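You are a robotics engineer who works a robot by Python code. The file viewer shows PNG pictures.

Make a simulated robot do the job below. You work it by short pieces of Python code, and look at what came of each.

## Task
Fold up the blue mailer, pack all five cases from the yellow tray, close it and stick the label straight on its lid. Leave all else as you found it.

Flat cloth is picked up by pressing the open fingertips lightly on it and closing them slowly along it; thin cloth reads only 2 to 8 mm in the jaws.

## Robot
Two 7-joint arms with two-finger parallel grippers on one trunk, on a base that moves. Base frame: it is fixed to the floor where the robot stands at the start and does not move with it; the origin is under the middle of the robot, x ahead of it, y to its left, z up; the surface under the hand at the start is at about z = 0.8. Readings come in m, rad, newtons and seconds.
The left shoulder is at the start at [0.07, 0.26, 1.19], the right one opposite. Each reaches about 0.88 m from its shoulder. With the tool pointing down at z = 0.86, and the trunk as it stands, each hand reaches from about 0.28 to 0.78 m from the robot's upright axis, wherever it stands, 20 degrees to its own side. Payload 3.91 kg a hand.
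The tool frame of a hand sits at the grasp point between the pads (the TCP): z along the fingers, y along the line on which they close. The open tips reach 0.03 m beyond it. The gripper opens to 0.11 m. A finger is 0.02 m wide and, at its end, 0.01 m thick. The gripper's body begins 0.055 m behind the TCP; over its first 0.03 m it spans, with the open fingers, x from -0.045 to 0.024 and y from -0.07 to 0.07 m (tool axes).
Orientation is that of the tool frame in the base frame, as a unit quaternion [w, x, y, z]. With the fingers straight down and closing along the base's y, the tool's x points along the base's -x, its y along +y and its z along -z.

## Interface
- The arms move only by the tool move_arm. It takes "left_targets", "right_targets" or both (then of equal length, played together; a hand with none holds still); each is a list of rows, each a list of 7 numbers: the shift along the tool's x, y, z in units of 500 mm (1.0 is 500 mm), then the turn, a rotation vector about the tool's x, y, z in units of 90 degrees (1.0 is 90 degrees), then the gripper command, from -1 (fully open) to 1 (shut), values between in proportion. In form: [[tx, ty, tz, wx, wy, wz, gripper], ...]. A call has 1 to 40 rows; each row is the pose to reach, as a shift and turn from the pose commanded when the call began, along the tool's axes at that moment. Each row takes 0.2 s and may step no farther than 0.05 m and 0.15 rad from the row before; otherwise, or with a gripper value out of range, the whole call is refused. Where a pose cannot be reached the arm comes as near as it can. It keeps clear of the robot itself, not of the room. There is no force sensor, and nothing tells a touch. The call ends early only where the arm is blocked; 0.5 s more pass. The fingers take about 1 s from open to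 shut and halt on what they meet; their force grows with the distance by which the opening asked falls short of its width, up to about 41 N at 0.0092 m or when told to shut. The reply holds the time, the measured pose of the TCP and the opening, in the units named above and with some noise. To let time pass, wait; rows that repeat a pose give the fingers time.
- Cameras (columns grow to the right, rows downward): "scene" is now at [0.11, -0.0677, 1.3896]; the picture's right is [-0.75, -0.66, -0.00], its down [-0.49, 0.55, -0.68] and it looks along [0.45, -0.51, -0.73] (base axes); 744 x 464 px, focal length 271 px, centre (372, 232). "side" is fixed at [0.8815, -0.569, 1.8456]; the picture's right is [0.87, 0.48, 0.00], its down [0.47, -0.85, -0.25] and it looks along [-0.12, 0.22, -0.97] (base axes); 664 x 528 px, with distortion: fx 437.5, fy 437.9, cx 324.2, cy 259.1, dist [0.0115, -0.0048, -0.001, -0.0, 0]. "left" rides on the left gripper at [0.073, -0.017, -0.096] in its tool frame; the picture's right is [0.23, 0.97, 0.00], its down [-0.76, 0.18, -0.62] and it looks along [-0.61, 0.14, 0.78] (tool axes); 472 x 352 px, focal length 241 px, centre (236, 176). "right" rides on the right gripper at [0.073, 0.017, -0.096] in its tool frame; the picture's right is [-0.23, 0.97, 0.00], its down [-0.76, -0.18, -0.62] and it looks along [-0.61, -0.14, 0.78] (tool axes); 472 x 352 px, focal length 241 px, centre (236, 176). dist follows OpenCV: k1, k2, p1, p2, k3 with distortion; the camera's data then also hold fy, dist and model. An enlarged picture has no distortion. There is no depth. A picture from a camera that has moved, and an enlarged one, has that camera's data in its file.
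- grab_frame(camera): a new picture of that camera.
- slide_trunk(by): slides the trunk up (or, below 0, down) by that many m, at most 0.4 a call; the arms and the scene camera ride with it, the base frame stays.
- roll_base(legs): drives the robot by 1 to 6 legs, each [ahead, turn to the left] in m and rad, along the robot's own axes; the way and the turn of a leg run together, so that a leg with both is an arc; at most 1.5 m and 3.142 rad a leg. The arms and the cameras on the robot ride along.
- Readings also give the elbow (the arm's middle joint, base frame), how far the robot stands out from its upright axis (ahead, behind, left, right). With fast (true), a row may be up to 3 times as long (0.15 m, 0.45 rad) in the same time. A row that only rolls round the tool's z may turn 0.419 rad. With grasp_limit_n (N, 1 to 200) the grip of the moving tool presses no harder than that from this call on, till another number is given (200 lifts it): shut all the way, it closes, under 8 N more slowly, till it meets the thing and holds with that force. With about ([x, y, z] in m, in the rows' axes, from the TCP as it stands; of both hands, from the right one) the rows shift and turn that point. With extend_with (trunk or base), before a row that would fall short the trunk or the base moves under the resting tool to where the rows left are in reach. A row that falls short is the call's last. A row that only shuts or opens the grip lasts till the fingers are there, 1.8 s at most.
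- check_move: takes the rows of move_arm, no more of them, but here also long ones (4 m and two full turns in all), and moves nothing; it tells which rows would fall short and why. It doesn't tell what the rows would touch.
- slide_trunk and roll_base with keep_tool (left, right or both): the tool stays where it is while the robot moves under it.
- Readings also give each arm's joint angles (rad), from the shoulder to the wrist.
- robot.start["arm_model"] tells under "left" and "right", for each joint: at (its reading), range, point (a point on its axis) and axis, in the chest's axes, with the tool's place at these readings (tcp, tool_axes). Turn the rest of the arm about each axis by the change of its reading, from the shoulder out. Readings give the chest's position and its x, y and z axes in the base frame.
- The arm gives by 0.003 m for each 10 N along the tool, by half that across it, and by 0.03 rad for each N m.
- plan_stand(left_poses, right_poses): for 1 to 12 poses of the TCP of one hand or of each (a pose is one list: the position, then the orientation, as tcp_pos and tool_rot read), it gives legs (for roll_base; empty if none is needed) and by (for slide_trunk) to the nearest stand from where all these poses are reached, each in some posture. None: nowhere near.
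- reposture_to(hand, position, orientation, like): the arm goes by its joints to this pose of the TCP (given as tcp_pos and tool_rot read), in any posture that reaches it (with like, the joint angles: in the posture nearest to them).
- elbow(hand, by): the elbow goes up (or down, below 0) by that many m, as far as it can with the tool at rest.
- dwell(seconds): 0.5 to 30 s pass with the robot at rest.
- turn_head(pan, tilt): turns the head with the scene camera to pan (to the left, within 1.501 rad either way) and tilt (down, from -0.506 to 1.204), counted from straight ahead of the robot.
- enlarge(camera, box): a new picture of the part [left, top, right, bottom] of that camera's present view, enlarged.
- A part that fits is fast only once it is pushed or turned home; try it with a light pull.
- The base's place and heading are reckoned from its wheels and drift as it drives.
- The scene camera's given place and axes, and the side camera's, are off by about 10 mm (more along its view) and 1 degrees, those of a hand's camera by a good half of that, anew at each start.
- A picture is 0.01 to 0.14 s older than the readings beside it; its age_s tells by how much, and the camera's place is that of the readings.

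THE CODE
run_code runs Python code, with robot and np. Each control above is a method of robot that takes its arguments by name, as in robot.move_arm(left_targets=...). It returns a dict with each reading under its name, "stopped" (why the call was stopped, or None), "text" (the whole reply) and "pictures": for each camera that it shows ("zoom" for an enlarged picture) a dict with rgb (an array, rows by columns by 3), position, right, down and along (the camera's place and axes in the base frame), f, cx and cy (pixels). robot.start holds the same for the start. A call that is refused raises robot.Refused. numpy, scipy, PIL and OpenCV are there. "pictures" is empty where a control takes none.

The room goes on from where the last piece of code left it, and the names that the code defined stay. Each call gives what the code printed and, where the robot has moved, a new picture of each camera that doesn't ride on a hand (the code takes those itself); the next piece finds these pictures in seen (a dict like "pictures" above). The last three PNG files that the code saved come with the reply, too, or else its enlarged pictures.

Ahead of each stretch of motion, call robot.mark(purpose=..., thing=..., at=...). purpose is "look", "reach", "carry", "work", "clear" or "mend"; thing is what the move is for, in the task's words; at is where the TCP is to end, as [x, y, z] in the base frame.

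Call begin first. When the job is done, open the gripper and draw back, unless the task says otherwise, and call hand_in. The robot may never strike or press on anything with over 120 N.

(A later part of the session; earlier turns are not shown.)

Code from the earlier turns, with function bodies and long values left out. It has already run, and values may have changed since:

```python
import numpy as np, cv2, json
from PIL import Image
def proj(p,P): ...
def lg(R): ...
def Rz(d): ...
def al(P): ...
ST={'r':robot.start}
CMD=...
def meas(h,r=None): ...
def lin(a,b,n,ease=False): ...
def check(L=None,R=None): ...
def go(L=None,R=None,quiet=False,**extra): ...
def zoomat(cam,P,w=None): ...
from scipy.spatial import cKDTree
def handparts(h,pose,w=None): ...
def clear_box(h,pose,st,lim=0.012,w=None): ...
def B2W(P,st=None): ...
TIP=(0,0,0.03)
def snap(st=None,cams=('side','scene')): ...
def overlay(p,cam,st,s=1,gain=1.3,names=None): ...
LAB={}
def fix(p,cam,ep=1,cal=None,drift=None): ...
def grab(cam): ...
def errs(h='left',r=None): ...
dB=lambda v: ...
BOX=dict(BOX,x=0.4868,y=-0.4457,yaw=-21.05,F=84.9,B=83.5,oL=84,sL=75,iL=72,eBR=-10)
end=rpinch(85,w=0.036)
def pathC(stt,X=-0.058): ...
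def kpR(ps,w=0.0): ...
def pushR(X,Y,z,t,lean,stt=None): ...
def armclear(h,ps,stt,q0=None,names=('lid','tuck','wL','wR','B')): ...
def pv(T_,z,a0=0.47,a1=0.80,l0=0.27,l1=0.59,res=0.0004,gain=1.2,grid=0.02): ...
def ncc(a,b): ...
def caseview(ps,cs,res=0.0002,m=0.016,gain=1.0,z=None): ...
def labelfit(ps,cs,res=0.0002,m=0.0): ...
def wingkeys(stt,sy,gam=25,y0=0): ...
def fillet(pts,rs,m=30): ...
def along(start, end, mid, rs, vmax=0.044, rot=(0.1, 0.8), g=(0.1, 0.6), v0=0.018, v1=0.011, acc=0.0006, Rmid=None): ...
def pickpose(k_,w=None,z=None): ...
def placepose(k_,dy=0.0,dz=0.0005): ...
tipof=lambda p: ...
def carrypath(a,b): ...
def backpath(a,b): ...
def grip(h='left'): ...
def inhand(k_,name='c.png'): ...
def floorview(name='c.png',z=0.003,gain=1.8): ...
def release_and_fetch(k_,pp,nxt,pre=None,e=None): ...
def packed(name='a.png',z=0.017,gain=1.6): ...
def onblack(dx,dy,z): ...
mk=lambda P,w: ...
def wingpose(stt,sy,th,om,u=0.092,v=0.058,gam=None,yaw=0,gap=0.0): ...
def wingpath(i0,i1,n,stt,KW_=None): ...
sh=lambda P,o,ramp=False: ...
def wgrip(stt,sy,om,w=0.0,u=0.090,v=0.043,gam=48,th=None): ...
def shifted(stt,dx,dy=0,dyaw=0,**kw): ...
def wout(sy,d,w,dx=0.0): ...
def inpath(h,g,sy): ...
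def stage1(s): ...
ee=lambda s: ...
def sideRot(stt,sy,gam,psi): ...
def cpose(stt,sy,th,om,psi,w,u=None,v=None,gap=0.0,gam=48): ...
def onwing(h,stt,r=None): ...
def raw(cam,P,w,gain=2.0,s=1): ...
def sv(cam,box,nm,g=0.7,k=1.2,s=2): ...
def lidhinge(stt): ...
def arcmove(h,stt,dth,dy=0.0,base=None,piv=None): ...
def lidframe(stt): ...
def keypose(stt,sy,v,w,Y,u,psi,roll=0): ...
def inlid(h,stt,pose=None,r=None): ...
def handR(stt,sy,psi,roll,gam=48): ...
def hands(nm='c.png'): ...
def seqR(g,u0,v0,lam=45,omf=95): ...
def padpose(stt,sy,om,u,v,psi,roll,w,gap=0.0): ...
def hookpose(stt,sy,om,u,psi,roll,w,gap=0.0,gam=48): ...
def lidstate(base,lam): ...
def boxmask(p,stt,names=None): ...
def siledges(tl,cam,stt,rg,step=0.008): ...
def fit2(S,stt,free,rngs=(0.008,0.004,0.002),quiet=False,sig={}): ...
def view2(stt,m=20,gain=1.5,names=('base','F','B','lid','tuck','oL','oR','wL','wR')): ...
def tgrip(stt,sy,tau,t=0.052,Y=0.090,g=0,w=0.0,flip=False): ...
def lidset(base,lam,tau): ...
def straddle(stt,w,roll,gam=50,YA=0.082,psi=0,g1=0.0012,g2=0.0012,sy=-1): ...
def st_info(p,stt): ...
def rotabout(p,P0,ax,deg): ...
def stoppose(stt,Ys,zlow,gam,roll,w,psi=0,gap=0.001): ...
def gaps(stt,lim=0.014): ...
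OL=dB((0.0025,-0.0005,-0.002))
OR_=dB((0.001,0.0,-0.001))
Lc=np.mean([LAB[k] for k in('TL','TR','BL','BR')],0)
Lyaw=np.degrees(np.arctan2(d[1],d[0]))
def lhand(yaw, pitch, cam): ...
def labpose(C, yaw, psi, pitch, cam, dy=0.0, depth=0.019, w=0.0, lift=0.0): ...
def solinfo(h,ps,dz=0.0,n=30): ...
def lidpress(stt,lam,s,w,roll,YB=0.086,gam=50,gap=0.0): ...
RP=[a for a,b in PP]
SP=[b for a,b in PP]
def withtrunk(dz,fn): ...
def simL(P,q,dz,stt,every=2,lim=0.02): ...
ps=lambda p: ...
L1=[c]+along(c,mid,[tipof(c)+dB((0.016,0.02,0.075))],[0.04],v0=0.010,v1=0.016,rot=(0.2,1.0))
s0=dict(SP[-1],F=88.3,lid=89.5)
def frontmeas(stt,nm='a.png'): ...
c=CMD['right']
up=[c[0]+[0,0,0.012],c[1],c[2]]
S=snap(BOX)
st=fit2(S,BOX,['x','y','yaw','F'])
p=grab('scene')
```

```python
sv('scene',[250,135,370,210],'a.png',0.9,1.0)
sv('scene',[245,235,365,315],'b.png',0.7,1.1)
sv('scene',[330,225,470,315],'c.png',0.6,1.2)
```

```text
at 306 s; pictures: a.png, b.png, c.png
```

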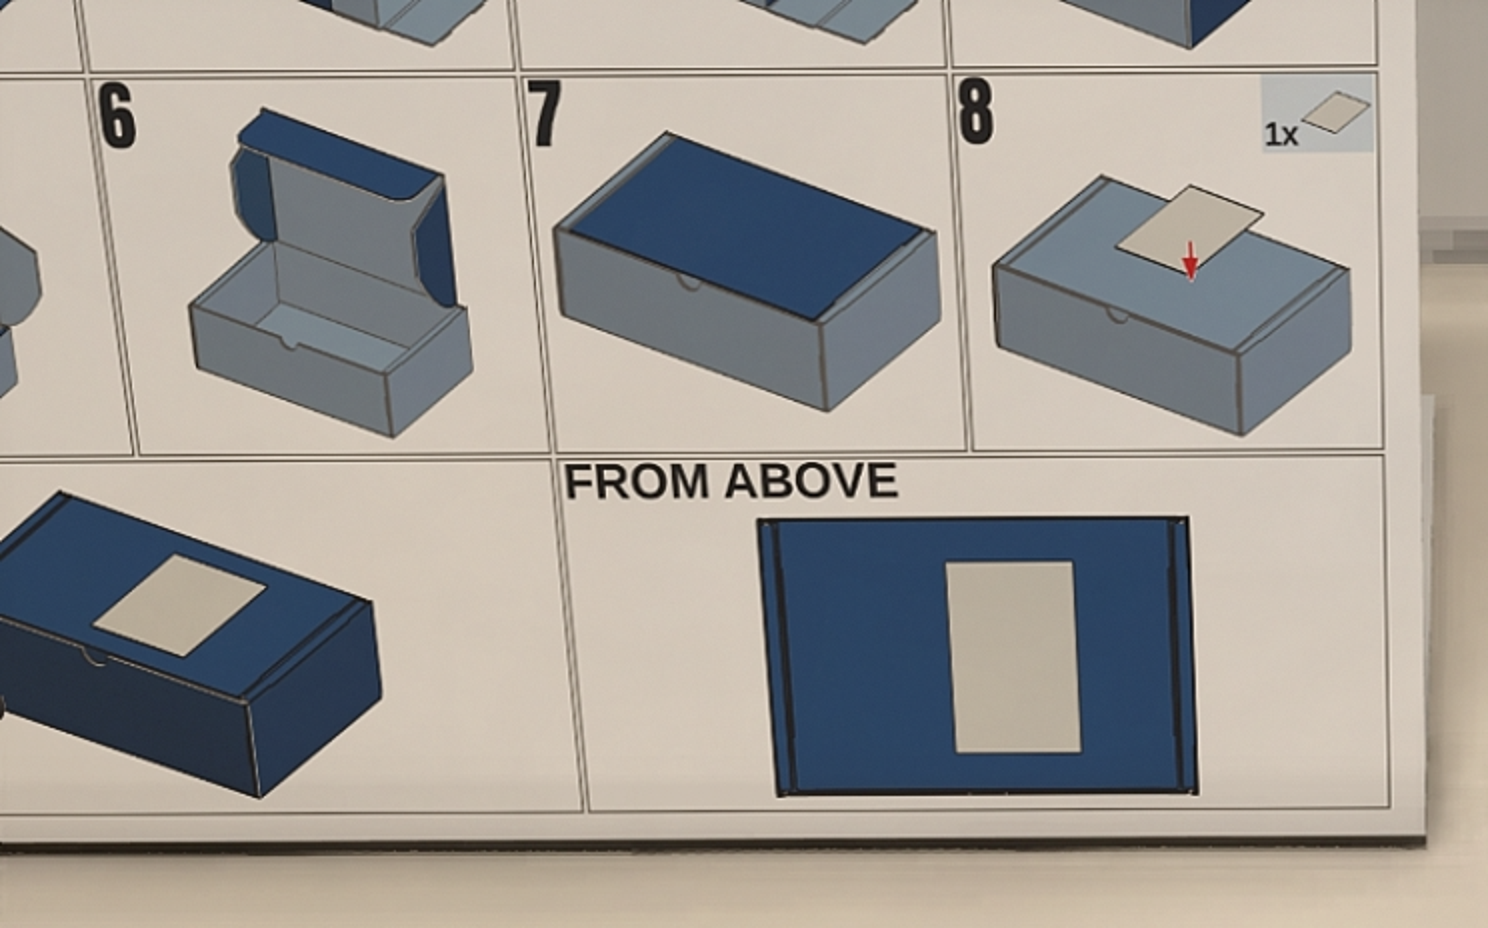

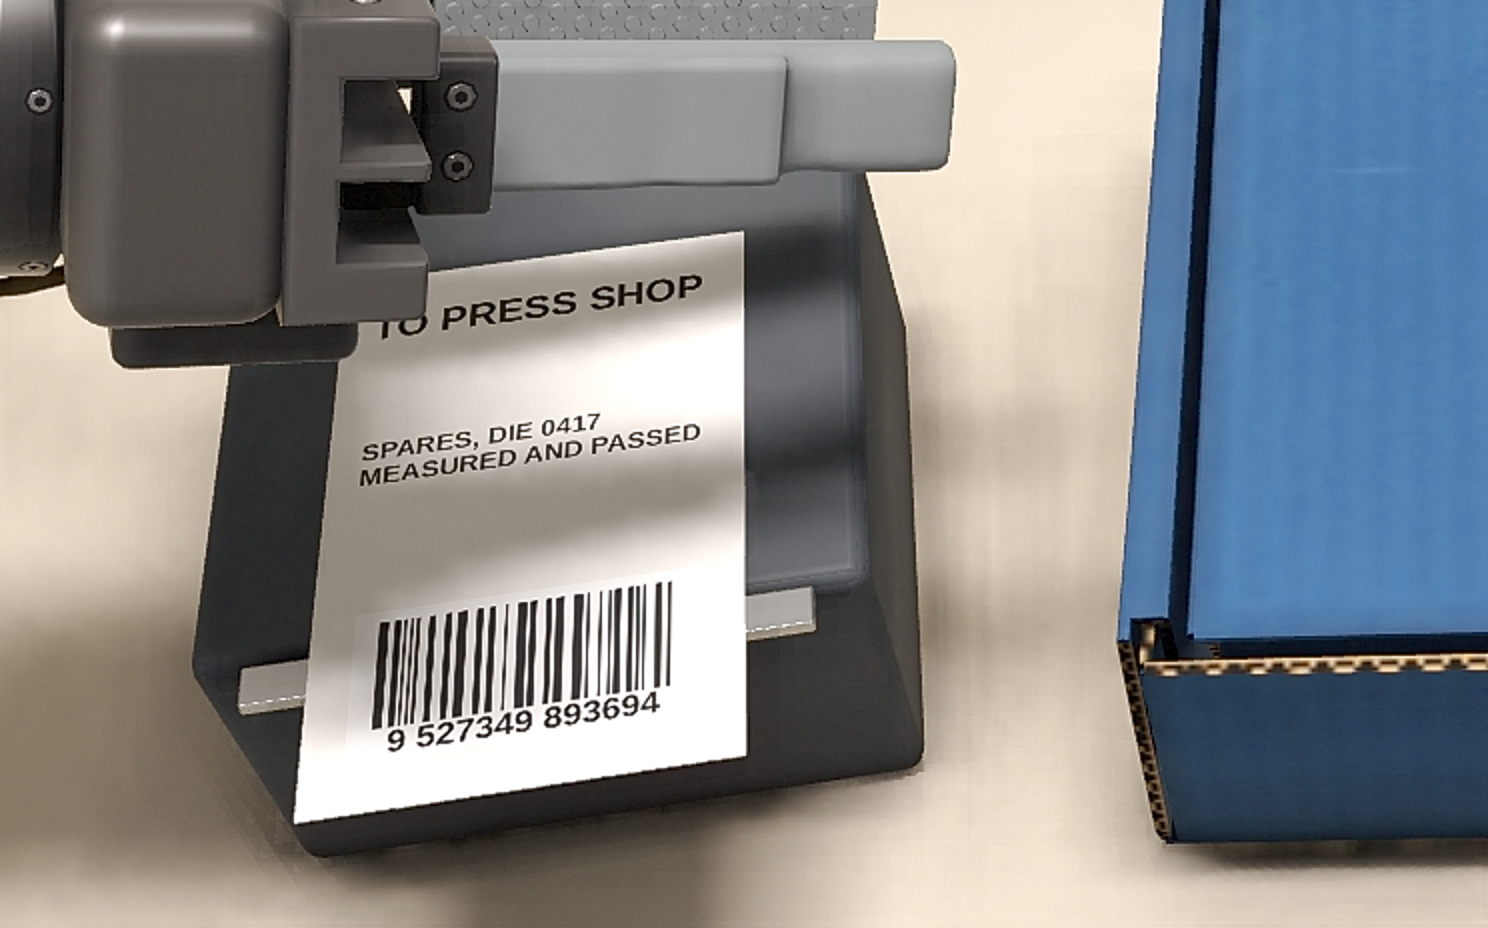

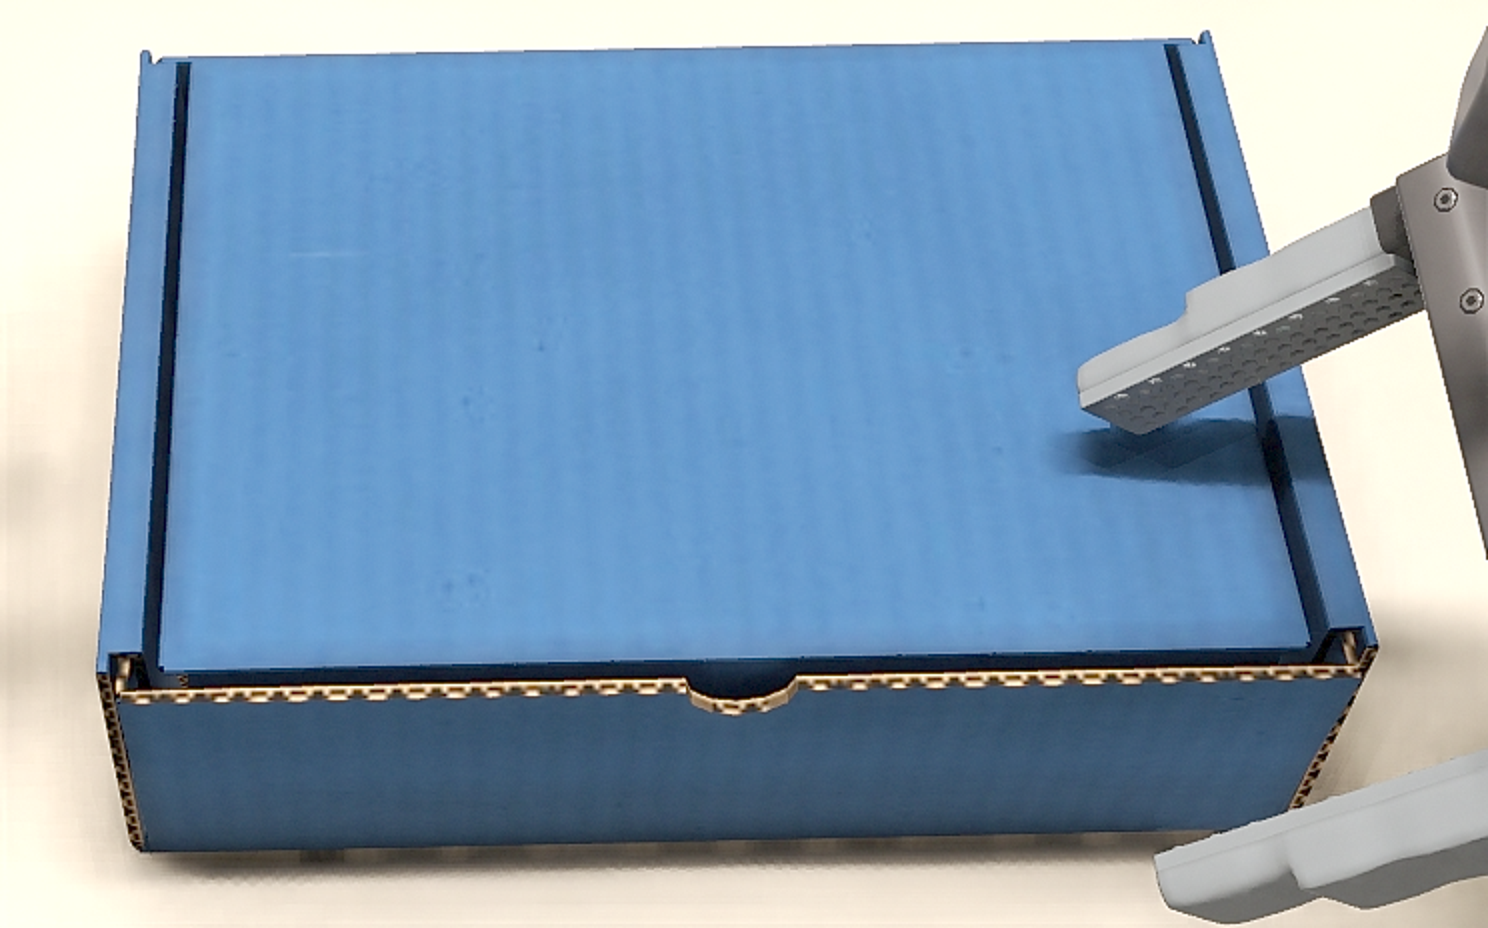

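```python
BOX.update(st)
DZ=0.10; PSI=30
pick=labpose(Lc,Lyaw,PSI,0,1,depth=0.018,w=0.034)
pre=[pick[0]-pick[1][:,2]*0.05,pick[1],pick[2]]
s0=[CMD['left'][0]+[0,0,DZ],CMD['left'][1],CMD['left'][2]]
print('start tip',al(tipof(s0)),tipof(s0)[2],'pre tip',al(tipof(pre)),'pick tip',al(tipof(pick)),'rot',np.degrees(np.linalg.norm(lg(s0[1].T@pick[1]))))
print(np.round(s0[1],2)); print(np.round(pick[1],2))
PL=along(s0,pre,[tipof(pre)+[0,0,0.07]-pick[1][:,2]*0.015],[0.05],rot=(0.0,0.85),g=(0.1,0.6))
print(len(PL))
q=simL(PL,np.array(ST['r']['left_joint angles']),DZ,st,1)
q=simL(lin(pre,pick,4),q,DZ,st,1)
qpick=q
```

```text
start tip [0.5891 0.0623] 1.0552829797236631 pre tip [0.4643 0.1493] pick tip [0.511  0.1312] rot 85.82240493829714
[[ 0.52 -0.85  0.06]
 [-0.27 -0.23 -0.93]
 [ 0.81  0.47 -0.35]]
[[ 0.58  0.    0.81]
 [ 0.81  0.   -0.58]
 [ 0.    1.    0.  ]]
14
0  [ 1.4  1.  -2.   2.2  0.1  0.  -1.4] m 0.35 elbow [0.37 0.52] 1.23 wrist [0.47 0.34] 1.13 ENV 0.143 {}
1  [ 1.3  1.1 -2.   2.2  0.2 -0.  -1.4] m 0.32 elbow [0.35 0.53] 1.21 wrist [0.44 0.34] 1.1 ENV 0.124 {}
2  [ 1.2  1.1 -2.   2.2  0.4 -0.  -1.4] m 0.29 elbow [0.34 0.54] 1.2 wrist [0.41 0.35] 1.08 ENV 0.107 {}
3  [ 1.   1.1 -2.   2.2  0.5 -0.  -1.4] m 0.27 elbow [0.32 0.54] 1.18 wrist [0.38 0.35] 1.05 ENV 0.092 {}
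4  [ 0.9  1.1 -2.   2.3  0.7 -0.  -1.5] m 0.26 elbow [0.31 0.54] 1.16 wrist [0.35 0.34] 1.03 ENV 0.079 {}
5  [ 0.8  1.1 -2.   2.3  0.8 -0.  -1.5] m 0.25 elbow [0.3  0.53] 1.14 wrist [0.31 0.34] 1.01 ENV 0.071 {}
6  [ 0.7  1.1 -2.   2.3  0.9 -0.  -1.5] m 0.24 elbow [0.29 0.53] 1.12 wrist [0.28 0.33] 0.99 ENV 0.072 {}
7  [ 0.6  1.  -2.   2.3  1.1  0.  -1.5] m 0.25 elbow [0.28 0.52] 1.09 wrist [0.26 0.32] 0.98 ENV 0.070 {}
8  [ 0.5  1.  -2.   2.3  1.2  0.  -1.4] m 0.26 elbow [0.26 0.51] 1.07 wrist [0.23 0.3 ] 0.96 ENV 0.062 {}
9  [ 0.4  0.9 -2.   2.2  1.3  0.  -1.4] m 0.17 elbow [0.25 0.5 ] 1.05 wrist [0.2  0.29] 0.95 ENV 0.051 {}
10  [ 0.3  0.9 -2.   2.2  1.4  0.  -1.3] m 0.07 elbow [0.24 0.48] 1.03 wrist [0.19 0.27] 0.93 ENV 0.036 {}
11  [ 0.2  0.8 -1.9  2.1  1.4  0.  -1.3] m 0.07 elbow [0.22 0.47] 1.01 wrist [0.18 0.26] 0.91 ENV 0.026 {}
12  [ 0.2  0.8 -1.8  2.   1.4  0.  -1.2] m 0.07 elbow [0.22 0.46] 1.0 wrist [0.18 0.26] 0.89 ENV 0.023 {}
13  [ 0.2  0.8 -1.8  2.   1.4  0.  -1.2] m 0.08 elbow [0.22 0.45] 1.0 wrist [0.19 0.26] 0.88 ENV 0.026 {'body:table': 18.1}
0  [ 0.2  0.8 -1.8  1.9  1.4  0.  -1.1] m 0.09 elbow [0.23 0.45] 1.0 wrist [0.2  0.25] 0.88 ENV 0.019 {'body:table': 18.1}
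1  [ 0.3  0.7 -1.8  1.9  1.4 -0.  -1.1] m 0.11 elbow [0.23 0.45] 1.0 wrist [0.21 0.25] 0.88 ENV 0.017 {'body:table': 18.1}
2  [ 0.3  0.7 -1.8  1.9  1.3 -0.  -1.1] m 0.13 elbow [0.24 0.44] 1.0 wrist [0.22 0.24] 0.87 ENV 0.017 {'body:table': 18.1}
3  [ 0.3  0.7 -1.8  1.9  1.3 -0.1 -1.1] m 0.14 elbow [0.25 0.44] 1.0 wrist [0.23 0.24] 0.87 ENV 0.011 {'body:table': 18.1}
at 306 s; pictures: none, as the robot has not moved
```

```python
for dz in (0,0.02,0.04,0.06): print(clear_box('right',[CMD['right'][0]+[0,0,dz],CMD['right'][1],CMD['right'][2]],st,0.03))
e0={h:errs(h) for h in CMD}; print(e0); c0=np.array(ST['r']['chest position'])
robot.mark(purpose='reach',thing='label',at=[float(x) for x in pick[0]])
r=robot.slide_trunk(by=DZ); ST['r']=r; print(r['text'])
dzc=np.array(r['chest position'])-c0; print(dzc)
for h in CMD: CMD[h][0]=CMD[h][0]+[0,0,DZ]
print({h:errs(h) for h in CMD})
```

```text
{'f+:lid': 10.0, 'f+:wR': 27.7, 'f+:sR': 29.7, 'f+:iR': 29.5}
{'f+:lid': 29.9}
{}
{}
{'left': array([306.  ,  -2.48,   0.02,   0.48,  -0.08,  -0.05,  -0.08]), 'right': array([306.  ,  -0.47,   0.49,  -0.08,   0.47,  -0.28,  -0.1 ])}
t: 307.7
left_tcp_pos: [0.5824, -0.0583, 1.0649]
left_tool_rot: [0.486, 0.724, -0.388, 0.299]
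left_gripper_width: 0.0397
left_joint angles: [1.473, 0.993, -1.974, 2.126, 0.003, 0.056, -1.384]
left_elbow: [0.5071, 0.3982, 1.255]
right_tcp_pos: [0.4512, -0.3206, 1.0105]
right_tool_rot: [-0.161, 0.721, 0.598, 0.311]
right_gripper_width: 0.0902
right_joint angles: [1.597, 0.887, -1.96, 2.246, -0.55, -0.099, -2.0]
right_elbow: [0.2684, -0.6717, 1.2874]
trunk travel left (down, up): [-0.799, 0.141]
robot x, y, heading: [0.0764, -0.0746, -0.252]
stands out: [0.529, 0.284, 0.637, 0.61]
chest position: [0.0814, -0.0724, 1.289]
chest axes: [[0.9691, -0.2466, -0.0006], [0.2466, 0.9691, 0.0], [0.0005, -0.0001, 1.0]]
head pan, tilt: [0.0, 0.85]
[0.0013 0.0001 0.1014]
{'left': array([307.7 ,  -1.95,   0.36,  -0.92,  -0.15,   0.06,  -0.17]), 'right': array([307.7 ,  -0.26,  -0.8 ,  -0.98,   0.34,  -0.03,  -0.1 ])}
at 308 s; pictures: scene, side
```

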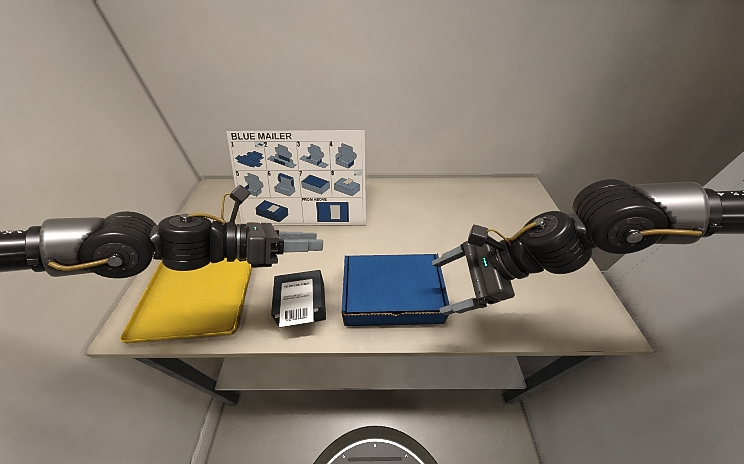

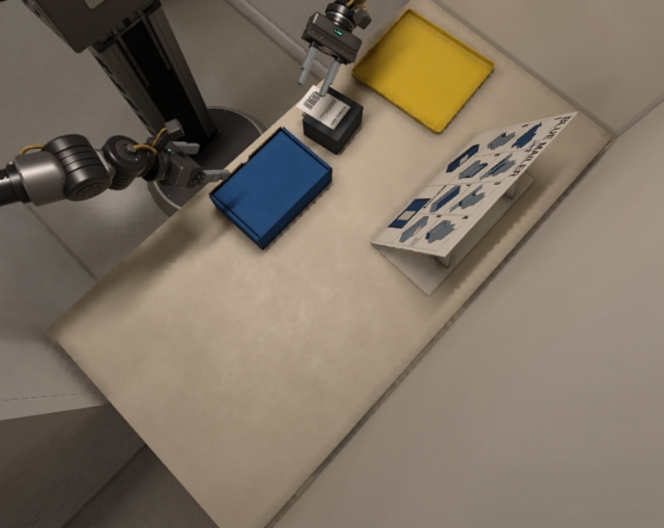

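```python
S=snap(st); st=fit2(S,st,['x','y','yaw','F','lid','B'],rngs=(0.004,0.002))
def labview(cam,nm,pts=None,w=None,g=0.8,k=1.1):
    pts=pts if pts is not None else [LAB[k_] for k_ in ('TL','TR','BR','BL')]
    z=zoomat(cam,np.mean(pts,0),w); f=fix(z,cam); a=np.clip((z['rgb']/255.0)**g*255*k,0,255).astype(np.uint8)
    a=np.array(Image.fromarray(a).resize((a.shape[1]*2,a.shape[0]*2),Image.BICUBIC))
    for u,v in proj(f,np.array(pts)): cv2.drawMarker(a,(int(round(2*u+0.5)),int(round(2*v+0.5))),(255,0,0),0,14,1)
    Image.fromarray(a).save(nm); return f
fa=labview('side','a.png'); fb=labview('scene','b.png')
PL=along(CMD['left'],pre,[tipof(pre)+[0,0,0.07]-pick[1][:,2]*0.015],[0.05],rot=(0.0,0.85),g=(0.1,0.6))
r=check(PL+lin(pre,pick,3))
```

```text
{'si:base': (100, -1.2), 'si:F': (41, 0.0), 'si:B': (98, 0.7), 'si:oL': (57, -1.9), 'si:oR': (62, -0.6), 'si:sL': (37, -0.0), 'sc:base': (64, -1.3), 'sc:F': (91, 0.8), 'sc:B': (60, -1.9), 'sc:lid': (56, 0.2), 'sc:tuck': (39, -2.0), 'sc:oL': (14, -0.1), 'sc:oR': (11, -0.1), 'sc:sL': (38, -1.5), 'sc:sR': (30, -0.9)} med mm 0.91 {'x': 0.5579, 'y': -0.2453, 'yaw': -13.7533, 'F': 85.1446, 'lid': 88.577, 'B': 90.629}
every row is in reach
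at 308 s; pictures: scene, side, a.png, b.png
```

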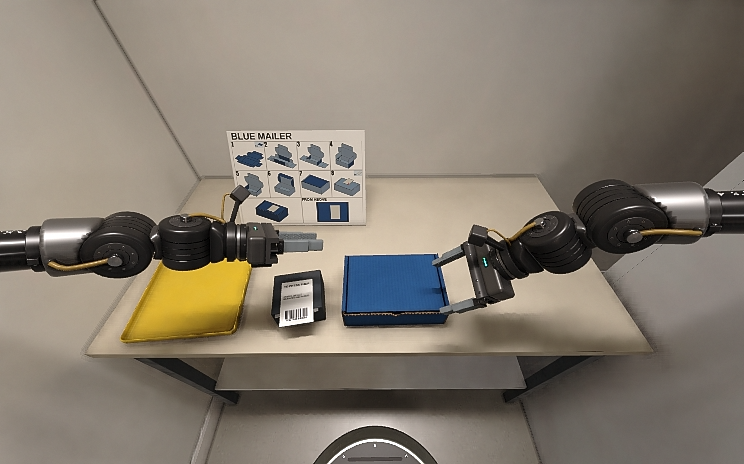

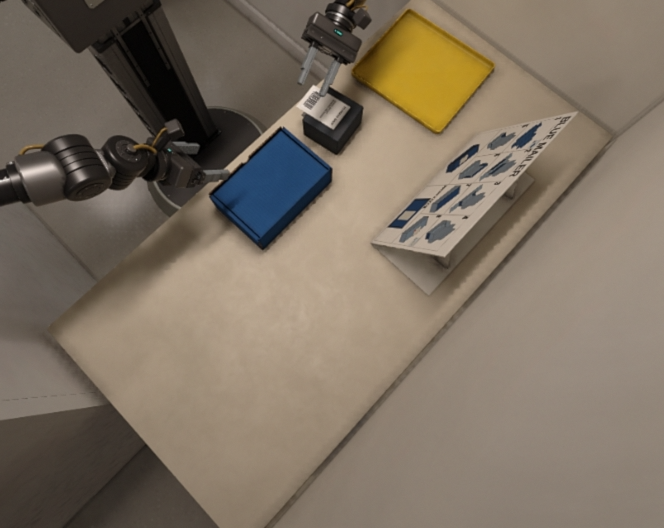

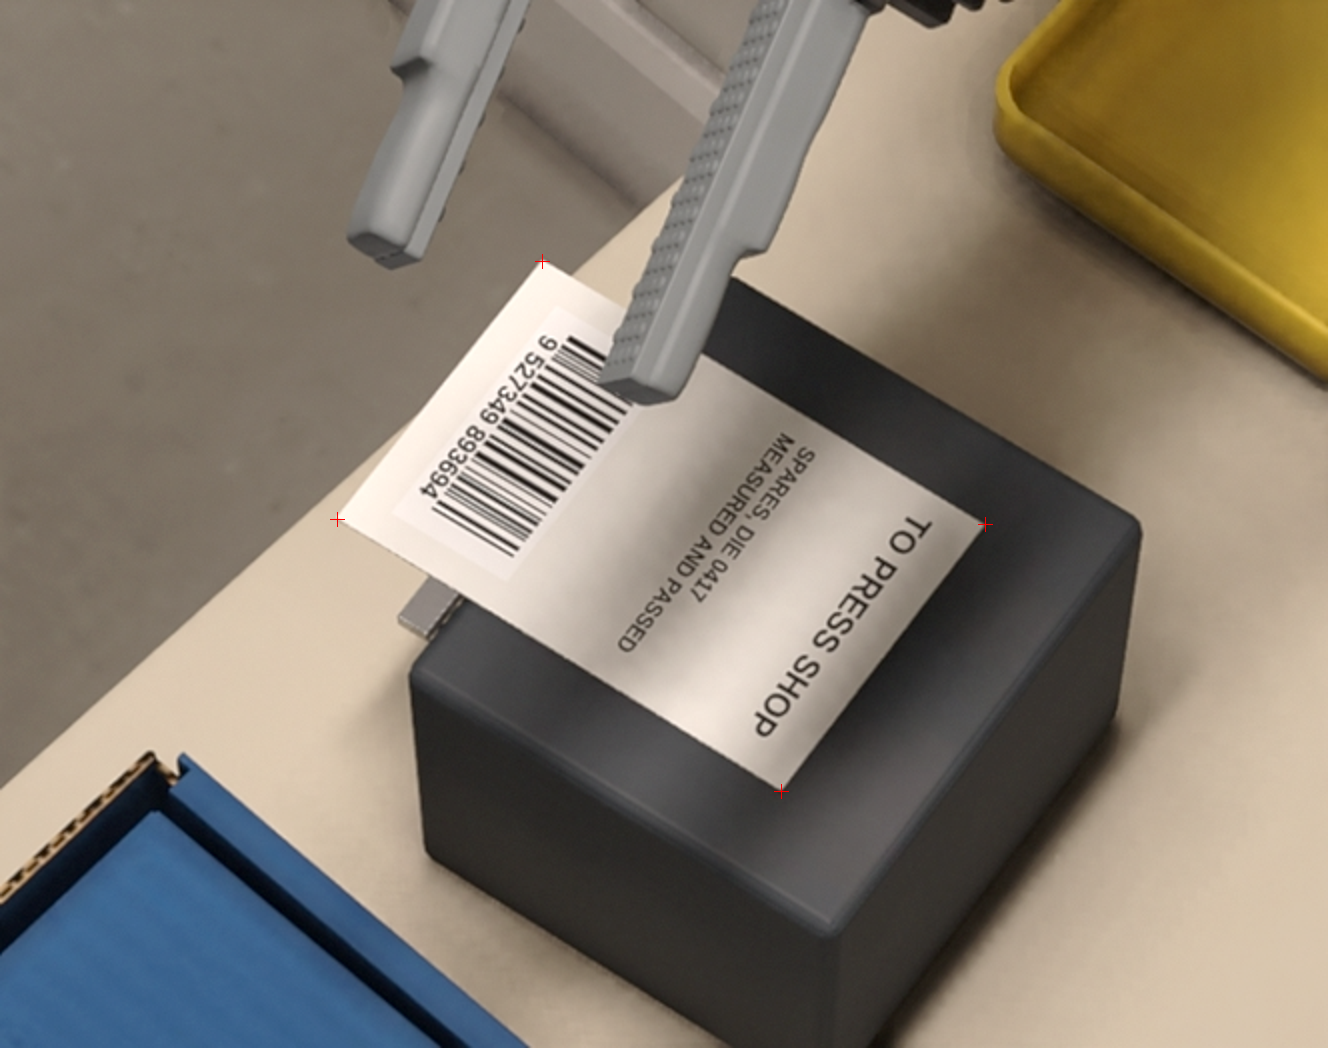

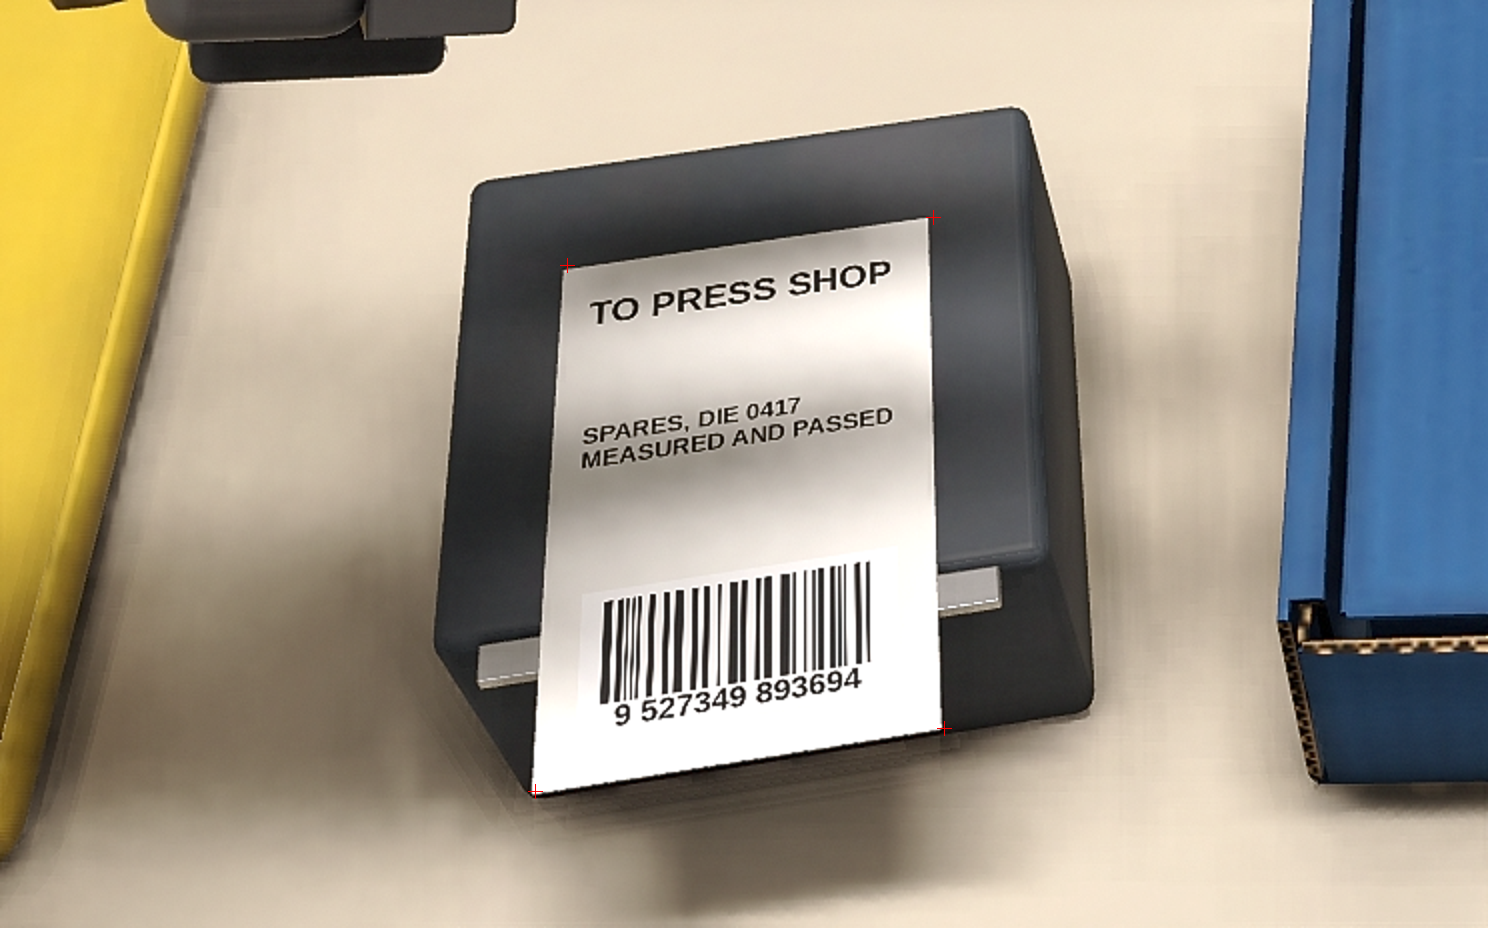

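```python
zl=pick[1][:,2]
PL=along(CMD['left'],pick,[tipof(pick)-zl*0.075+[0,0,0.075],tipof(pick)-zl*0.065],[0.05,0.035],rot=(0.0,0.68),g=(0.1,0.5),v1=0.009)
q=simL(PL,np.array(ST['r']['left_joint angles']),0,st,1)
# clearance to the label itself
Rl0=Rz(Lyaw); gx,gy=np.meshgrid(np.linspace(-0.057,0.057,40),np.linspace(-0.038,0.038,27)); LP=np.c_[gx.ravel(),gy.ravel(),0*gx.ravel()]
LT=cKDTree(LP@Rl0.T+Lc)
print([round(LT.query(np.vstack(list(handparts('left',p).values())))[0].min(),3) for p in PL])
bar=np.linspace(LAB['barL'],LAB['barR'],40); BT=cKDTree(np.vstack([bar,bar-[0,0,0.003]]))
print([round(BT.query(np.vstack(list(handparts('left',p).values())))[0].min(),3) for p in PL[-4:]], 'shut',BT.query(np.vstack(list(handparts('left',pick,0.0).values())))[0].min())
print(np.round((np.array([LAB['barL'],LAB['barR'],LAB['dFL'],LAB['dFR']])-Lc)@Rl0,4))
r=check(PL)
```

```text
0  [ 1.4  1.  -2.   2.2  0.1  0.  -1.4] m 0.34 elbow [0.37 0.52] 1.24 wrist [0.47 0.34] 1.13 ENV 0.143 {}
1  [ 1.3  1.1 -2.   2.2  0.2 -0.  -1.4] m 0.30 elbow [0.35 0.53] 1.22 wrist [0.43 0.35] 1.1 ENV 0.124 {}
2  [ 1.1  1.1 -2.   2.2  0.4 -0.  -1.4] m 0.27 elbow [0.33 0.54] 1.2 wrist [0.4  0.35] 1.07 ENV 0.106 {}
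3  [ 1.   1.1 -2.   2.3  0.5 -0.  -1.5] m 0.25 elbow [0.32 0.54] 1.18 wrist [0.37 0.35] 1.05 ENV 0.092 {}
4  [ 0.9  1.1 -2.   2.3  0.7 -0.  -1.5] m 0.24 elbow [0.31 0.54] 1.16 wrist [0.33 0.35] 1.03 ENV 0.080 {}
5  [ 0.8  1.1 -2.   2.3  0.9 -0.  -1.5] m 0.23 elbow [0.29 0.53] 1.14 wrist [0.3  0.34] 1.01 ENV 0.076 {}
6  [ 0.6  1.1 -2.   2.3  1.   0.  -1.5] m 0.23 elbow [0.28 0.53] 1.11 wrist [0.27 0.33] 0.99 ENV 0.078 {}
7  [ 0.5  1.  -2.   2.3  1.1  0.  -1.5] m 0.23 elbow [0.27 0.52] 1.09 wrist [0.24 0.32] 0.98 ENV 0.071 {}
8  [ 0.4  1.  -2.   2.3  1.3  0.1 -1.5] m 0.21 elbow [0.25 0.51] 1.07 wrist [0.21 0.3 ] 0.96 ENV 0.063 {}
9  [ 0.3  0.9 -2.   2.2  1.4  0.1 -1.4] m 0.10 elbow [0.24 0.49] 1.04 wrist [0.18 0.29] 0.94 ENV 0.050 {}
10  [ 0.2  0.8 -1.8  2.1  1.4  0.1 -1.3] m 0.11 elbow [0.2  0.48] 1.02 wrist [0.17 0.27] 0.92 ENV 0.040 {}
11  [ 0.2  0.8 -1.8  2.1  1.4  0.1 -1.2] m 0.10 elbow [0.2  0.47] 1.01 wrist [0.17 0.26] 0.91 ENV 0.036 {}
12  [ 0.2  0.8 -1.8  2.   1.4  0.1 -1.2] m 0.11 elbow [0.21 0.46] 1.0 wrist [0.19 0.26] 0.88 ENV 0.024 {}
13  [ 0.2  0.8 -1.8  1.9  1.3  0.  -1.1] m 0.14 elbow [0.22 0.45] 1.0 wrist [0.21 0.25] 0.88 ENV 0.017 {'body:table': 18.1}
14  [ 0.2  0.7 -1.8  1.9  1.3 -0.  -1.1] m 0.17 elbow [0.23 0.44] 1.0 wrist [0.22 0.24] 0.87 ENV 0.017 {'body:table': 18.1}
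15  [ 0.3  0.7 -1.7  1.9  1.3 -0.  -1.1] m 0.18 elbow [0.24 0.44] 1.0 wrist [0.23 0.24] 0.87 ENV 0.011 {'body:table': 18.1}
[np.float64(0.144), np.float64(0.124), np.float64(0.107), np.float64(0.092), np.float64(0.08), np.float64(0.076), np.float64(0.078), np.float64(0.071), np.float64(0.063), np.float64(0.05), np.float64(0.04), np.float64(0.036), np.float64(0.025), np.float64(0.017), np.float64(0.017), np.float64(0.017)]
[np.float64(0.047), np.float64(0.03), np.float64(0.018), np.float64(0.014)] shut 0.001504015218096221
[[-0.0325  0.0494  0.0002]
 [-0.0326 -0.0499 -0.0014]
 [-0.0228  0.0579 -0.0007]
 [-0.0238 -0.0578 -0.0017]]
every row is in reach
at 308 s; pictures: scene, side
```

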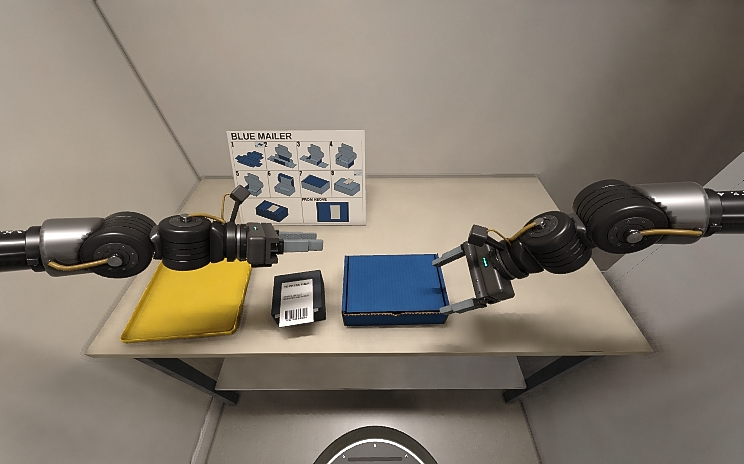

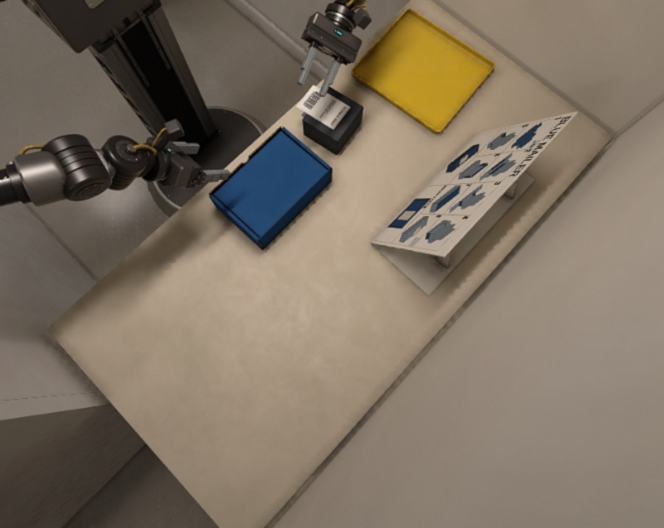

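```python
PSI=28; DEP=0.0155
pick=labpose(Lc,Lyaw,PSI,0,1,depth=DEP,w=0.030); zl=pick[1][:,2]
OL=dB(0.002,-0.0003,0.0)
end=sh([pick],OL)[0]
PL=along(CMD['left'],end,[tipof(end)-zl*0.075+[0,0,0.075],tipof(end)-zl*0.065],[0.05,0.035],rot=(0.0,0.68),g=(0.1,0.5),v1=0.009)
print('shut',BT.query(np.vstack(list(handparts('left',pick,0.0).values())))[0].min(),[round(float(LT.query(np.vstack(list(handparts('left',p).values())))[0].min()),3) for p in PL])
r=check(PL)
if 'every row' in r['text']:
    robot.mark(purpose='reach',thing='label',at=[float(x) for x in pick[0]])
    r=go(PL,None,quiet=True); print(r['text']); print(errs('left'))
    p,R=meas('left'); print('tip in label frame',np.round((p+R@TIP-Lc)@Rl0*1e3,1),np.round(np.degrees(lg(R@pick[1].T))@Rl0,2))
    labview('side','a.png'); labview('scene','b.png'); hands()
```

```text
Traceback (most recent call last):
  File "code239", line 3, in <module>
    OL=dB(0.002,-0.0003,0.0)
TypeError: <lambda>() takes 1 positional argument but 3 were given
at 308 s; pictures: none, as the robot has not moved
```

```python
OL=dB([0.002,-0.0003,0.0]); print(OL)
end=sh([pick],OL)[0]
PL=along(CMD['left'],end,[tipof(end)-zl*0.075+[0,0,0.075],tipof(end)-zl*0.065],[0.05,0.035],rot=(0.0,0.68),g=(0.1,0.5),v1=0.009)
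cl=[round(float(LT.query(np.vstack(list(handparts('left',p).values())))[0].min()),3) for p in PL]
print('shut',BT.query(np.vstack(list(handparts('left',pick,0.0).values())))[0].min(),cl)
r=check(PL)
if 'every row' in r['text'] and min(cl)>0.012 and np.linalg.norm(OL)<0.003:
    robot.mark(purpose='reach',thing='label',at=[float(x) for x in pick[0]])
    r=go(PL,None,quiet=True); print(r['text']); print(errs('left'))
    p,R=meas('left'); print('tip in label frame',np.round((p+R@TIP-Lc)@Rl0*1e3,1),np.round(np.degrees(lg(R@pick[1].T))@Rl0,2))
    labview('side','a.png'); labview('scene','b.png'); hands()
```

```text
[ 0.0019 -0.0008  0.    ]
shut 0.0042615388798035265 [0.144, 0.124, 0.106, 0.091, 0.079, 0.076, 0.08, 0.073, 0.066, 0.053, 0.042, 0.038, 0.026, 0.015, 0.015, 0.015]
every row is in reach
t: 311.3
left_tcp_pos: [0.5, 0.0152, 0.8762]
left_tool_rot: [0.628, 0.62, 0.333, 0.332]
left_gripper_width: 0.0302
left_joint angles: [0.086, 0.709, -1.466, 1.915, 1.124, 0.017, -1.18]
left_elbow: [0.2963, 0.3683, 0.9838]
right_tcp_pos: [0.4507, -0.3206, 1.011]
right_tool_rot: [-0.16, 0.721, 0.597, 0.312]
right_gripper_width: 0.0902
right_joint angles: [1.6, 0.888, -1.96, 2.248, -0.552, -0.098, -1.997]
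right_elbow: [0.2702, -0.6744, 1.2866]
left joints allow a turn about the tool's z of: [1.745, -4.189]
trunk travel left (down, up): [-0.799, 0.141]
robot x, y, heading: [0.0764, -0.0746, -0.252]
stands out: [0.481, 0.284, 0.551, 0.611]
chest position: [0.0806, -0.0721, 1.2894]
chest axes: [[0.9691, -0.2466, -0.0002], [0.2466, 0.9691, 0.0001], [0.0002, -0.0002, 1.0]]
head pan, tilt: [0.0, 0.85]
[311.3   -1.89  -0.52   0.84  -0.54  -0.37  -0.2 ]
tip in label frame [-41.6  -0.9   1.1] [-0.58 -0.29 -0.2 ]
at 311 s; pictures: scene, side, a.png, b.png, c.png
```

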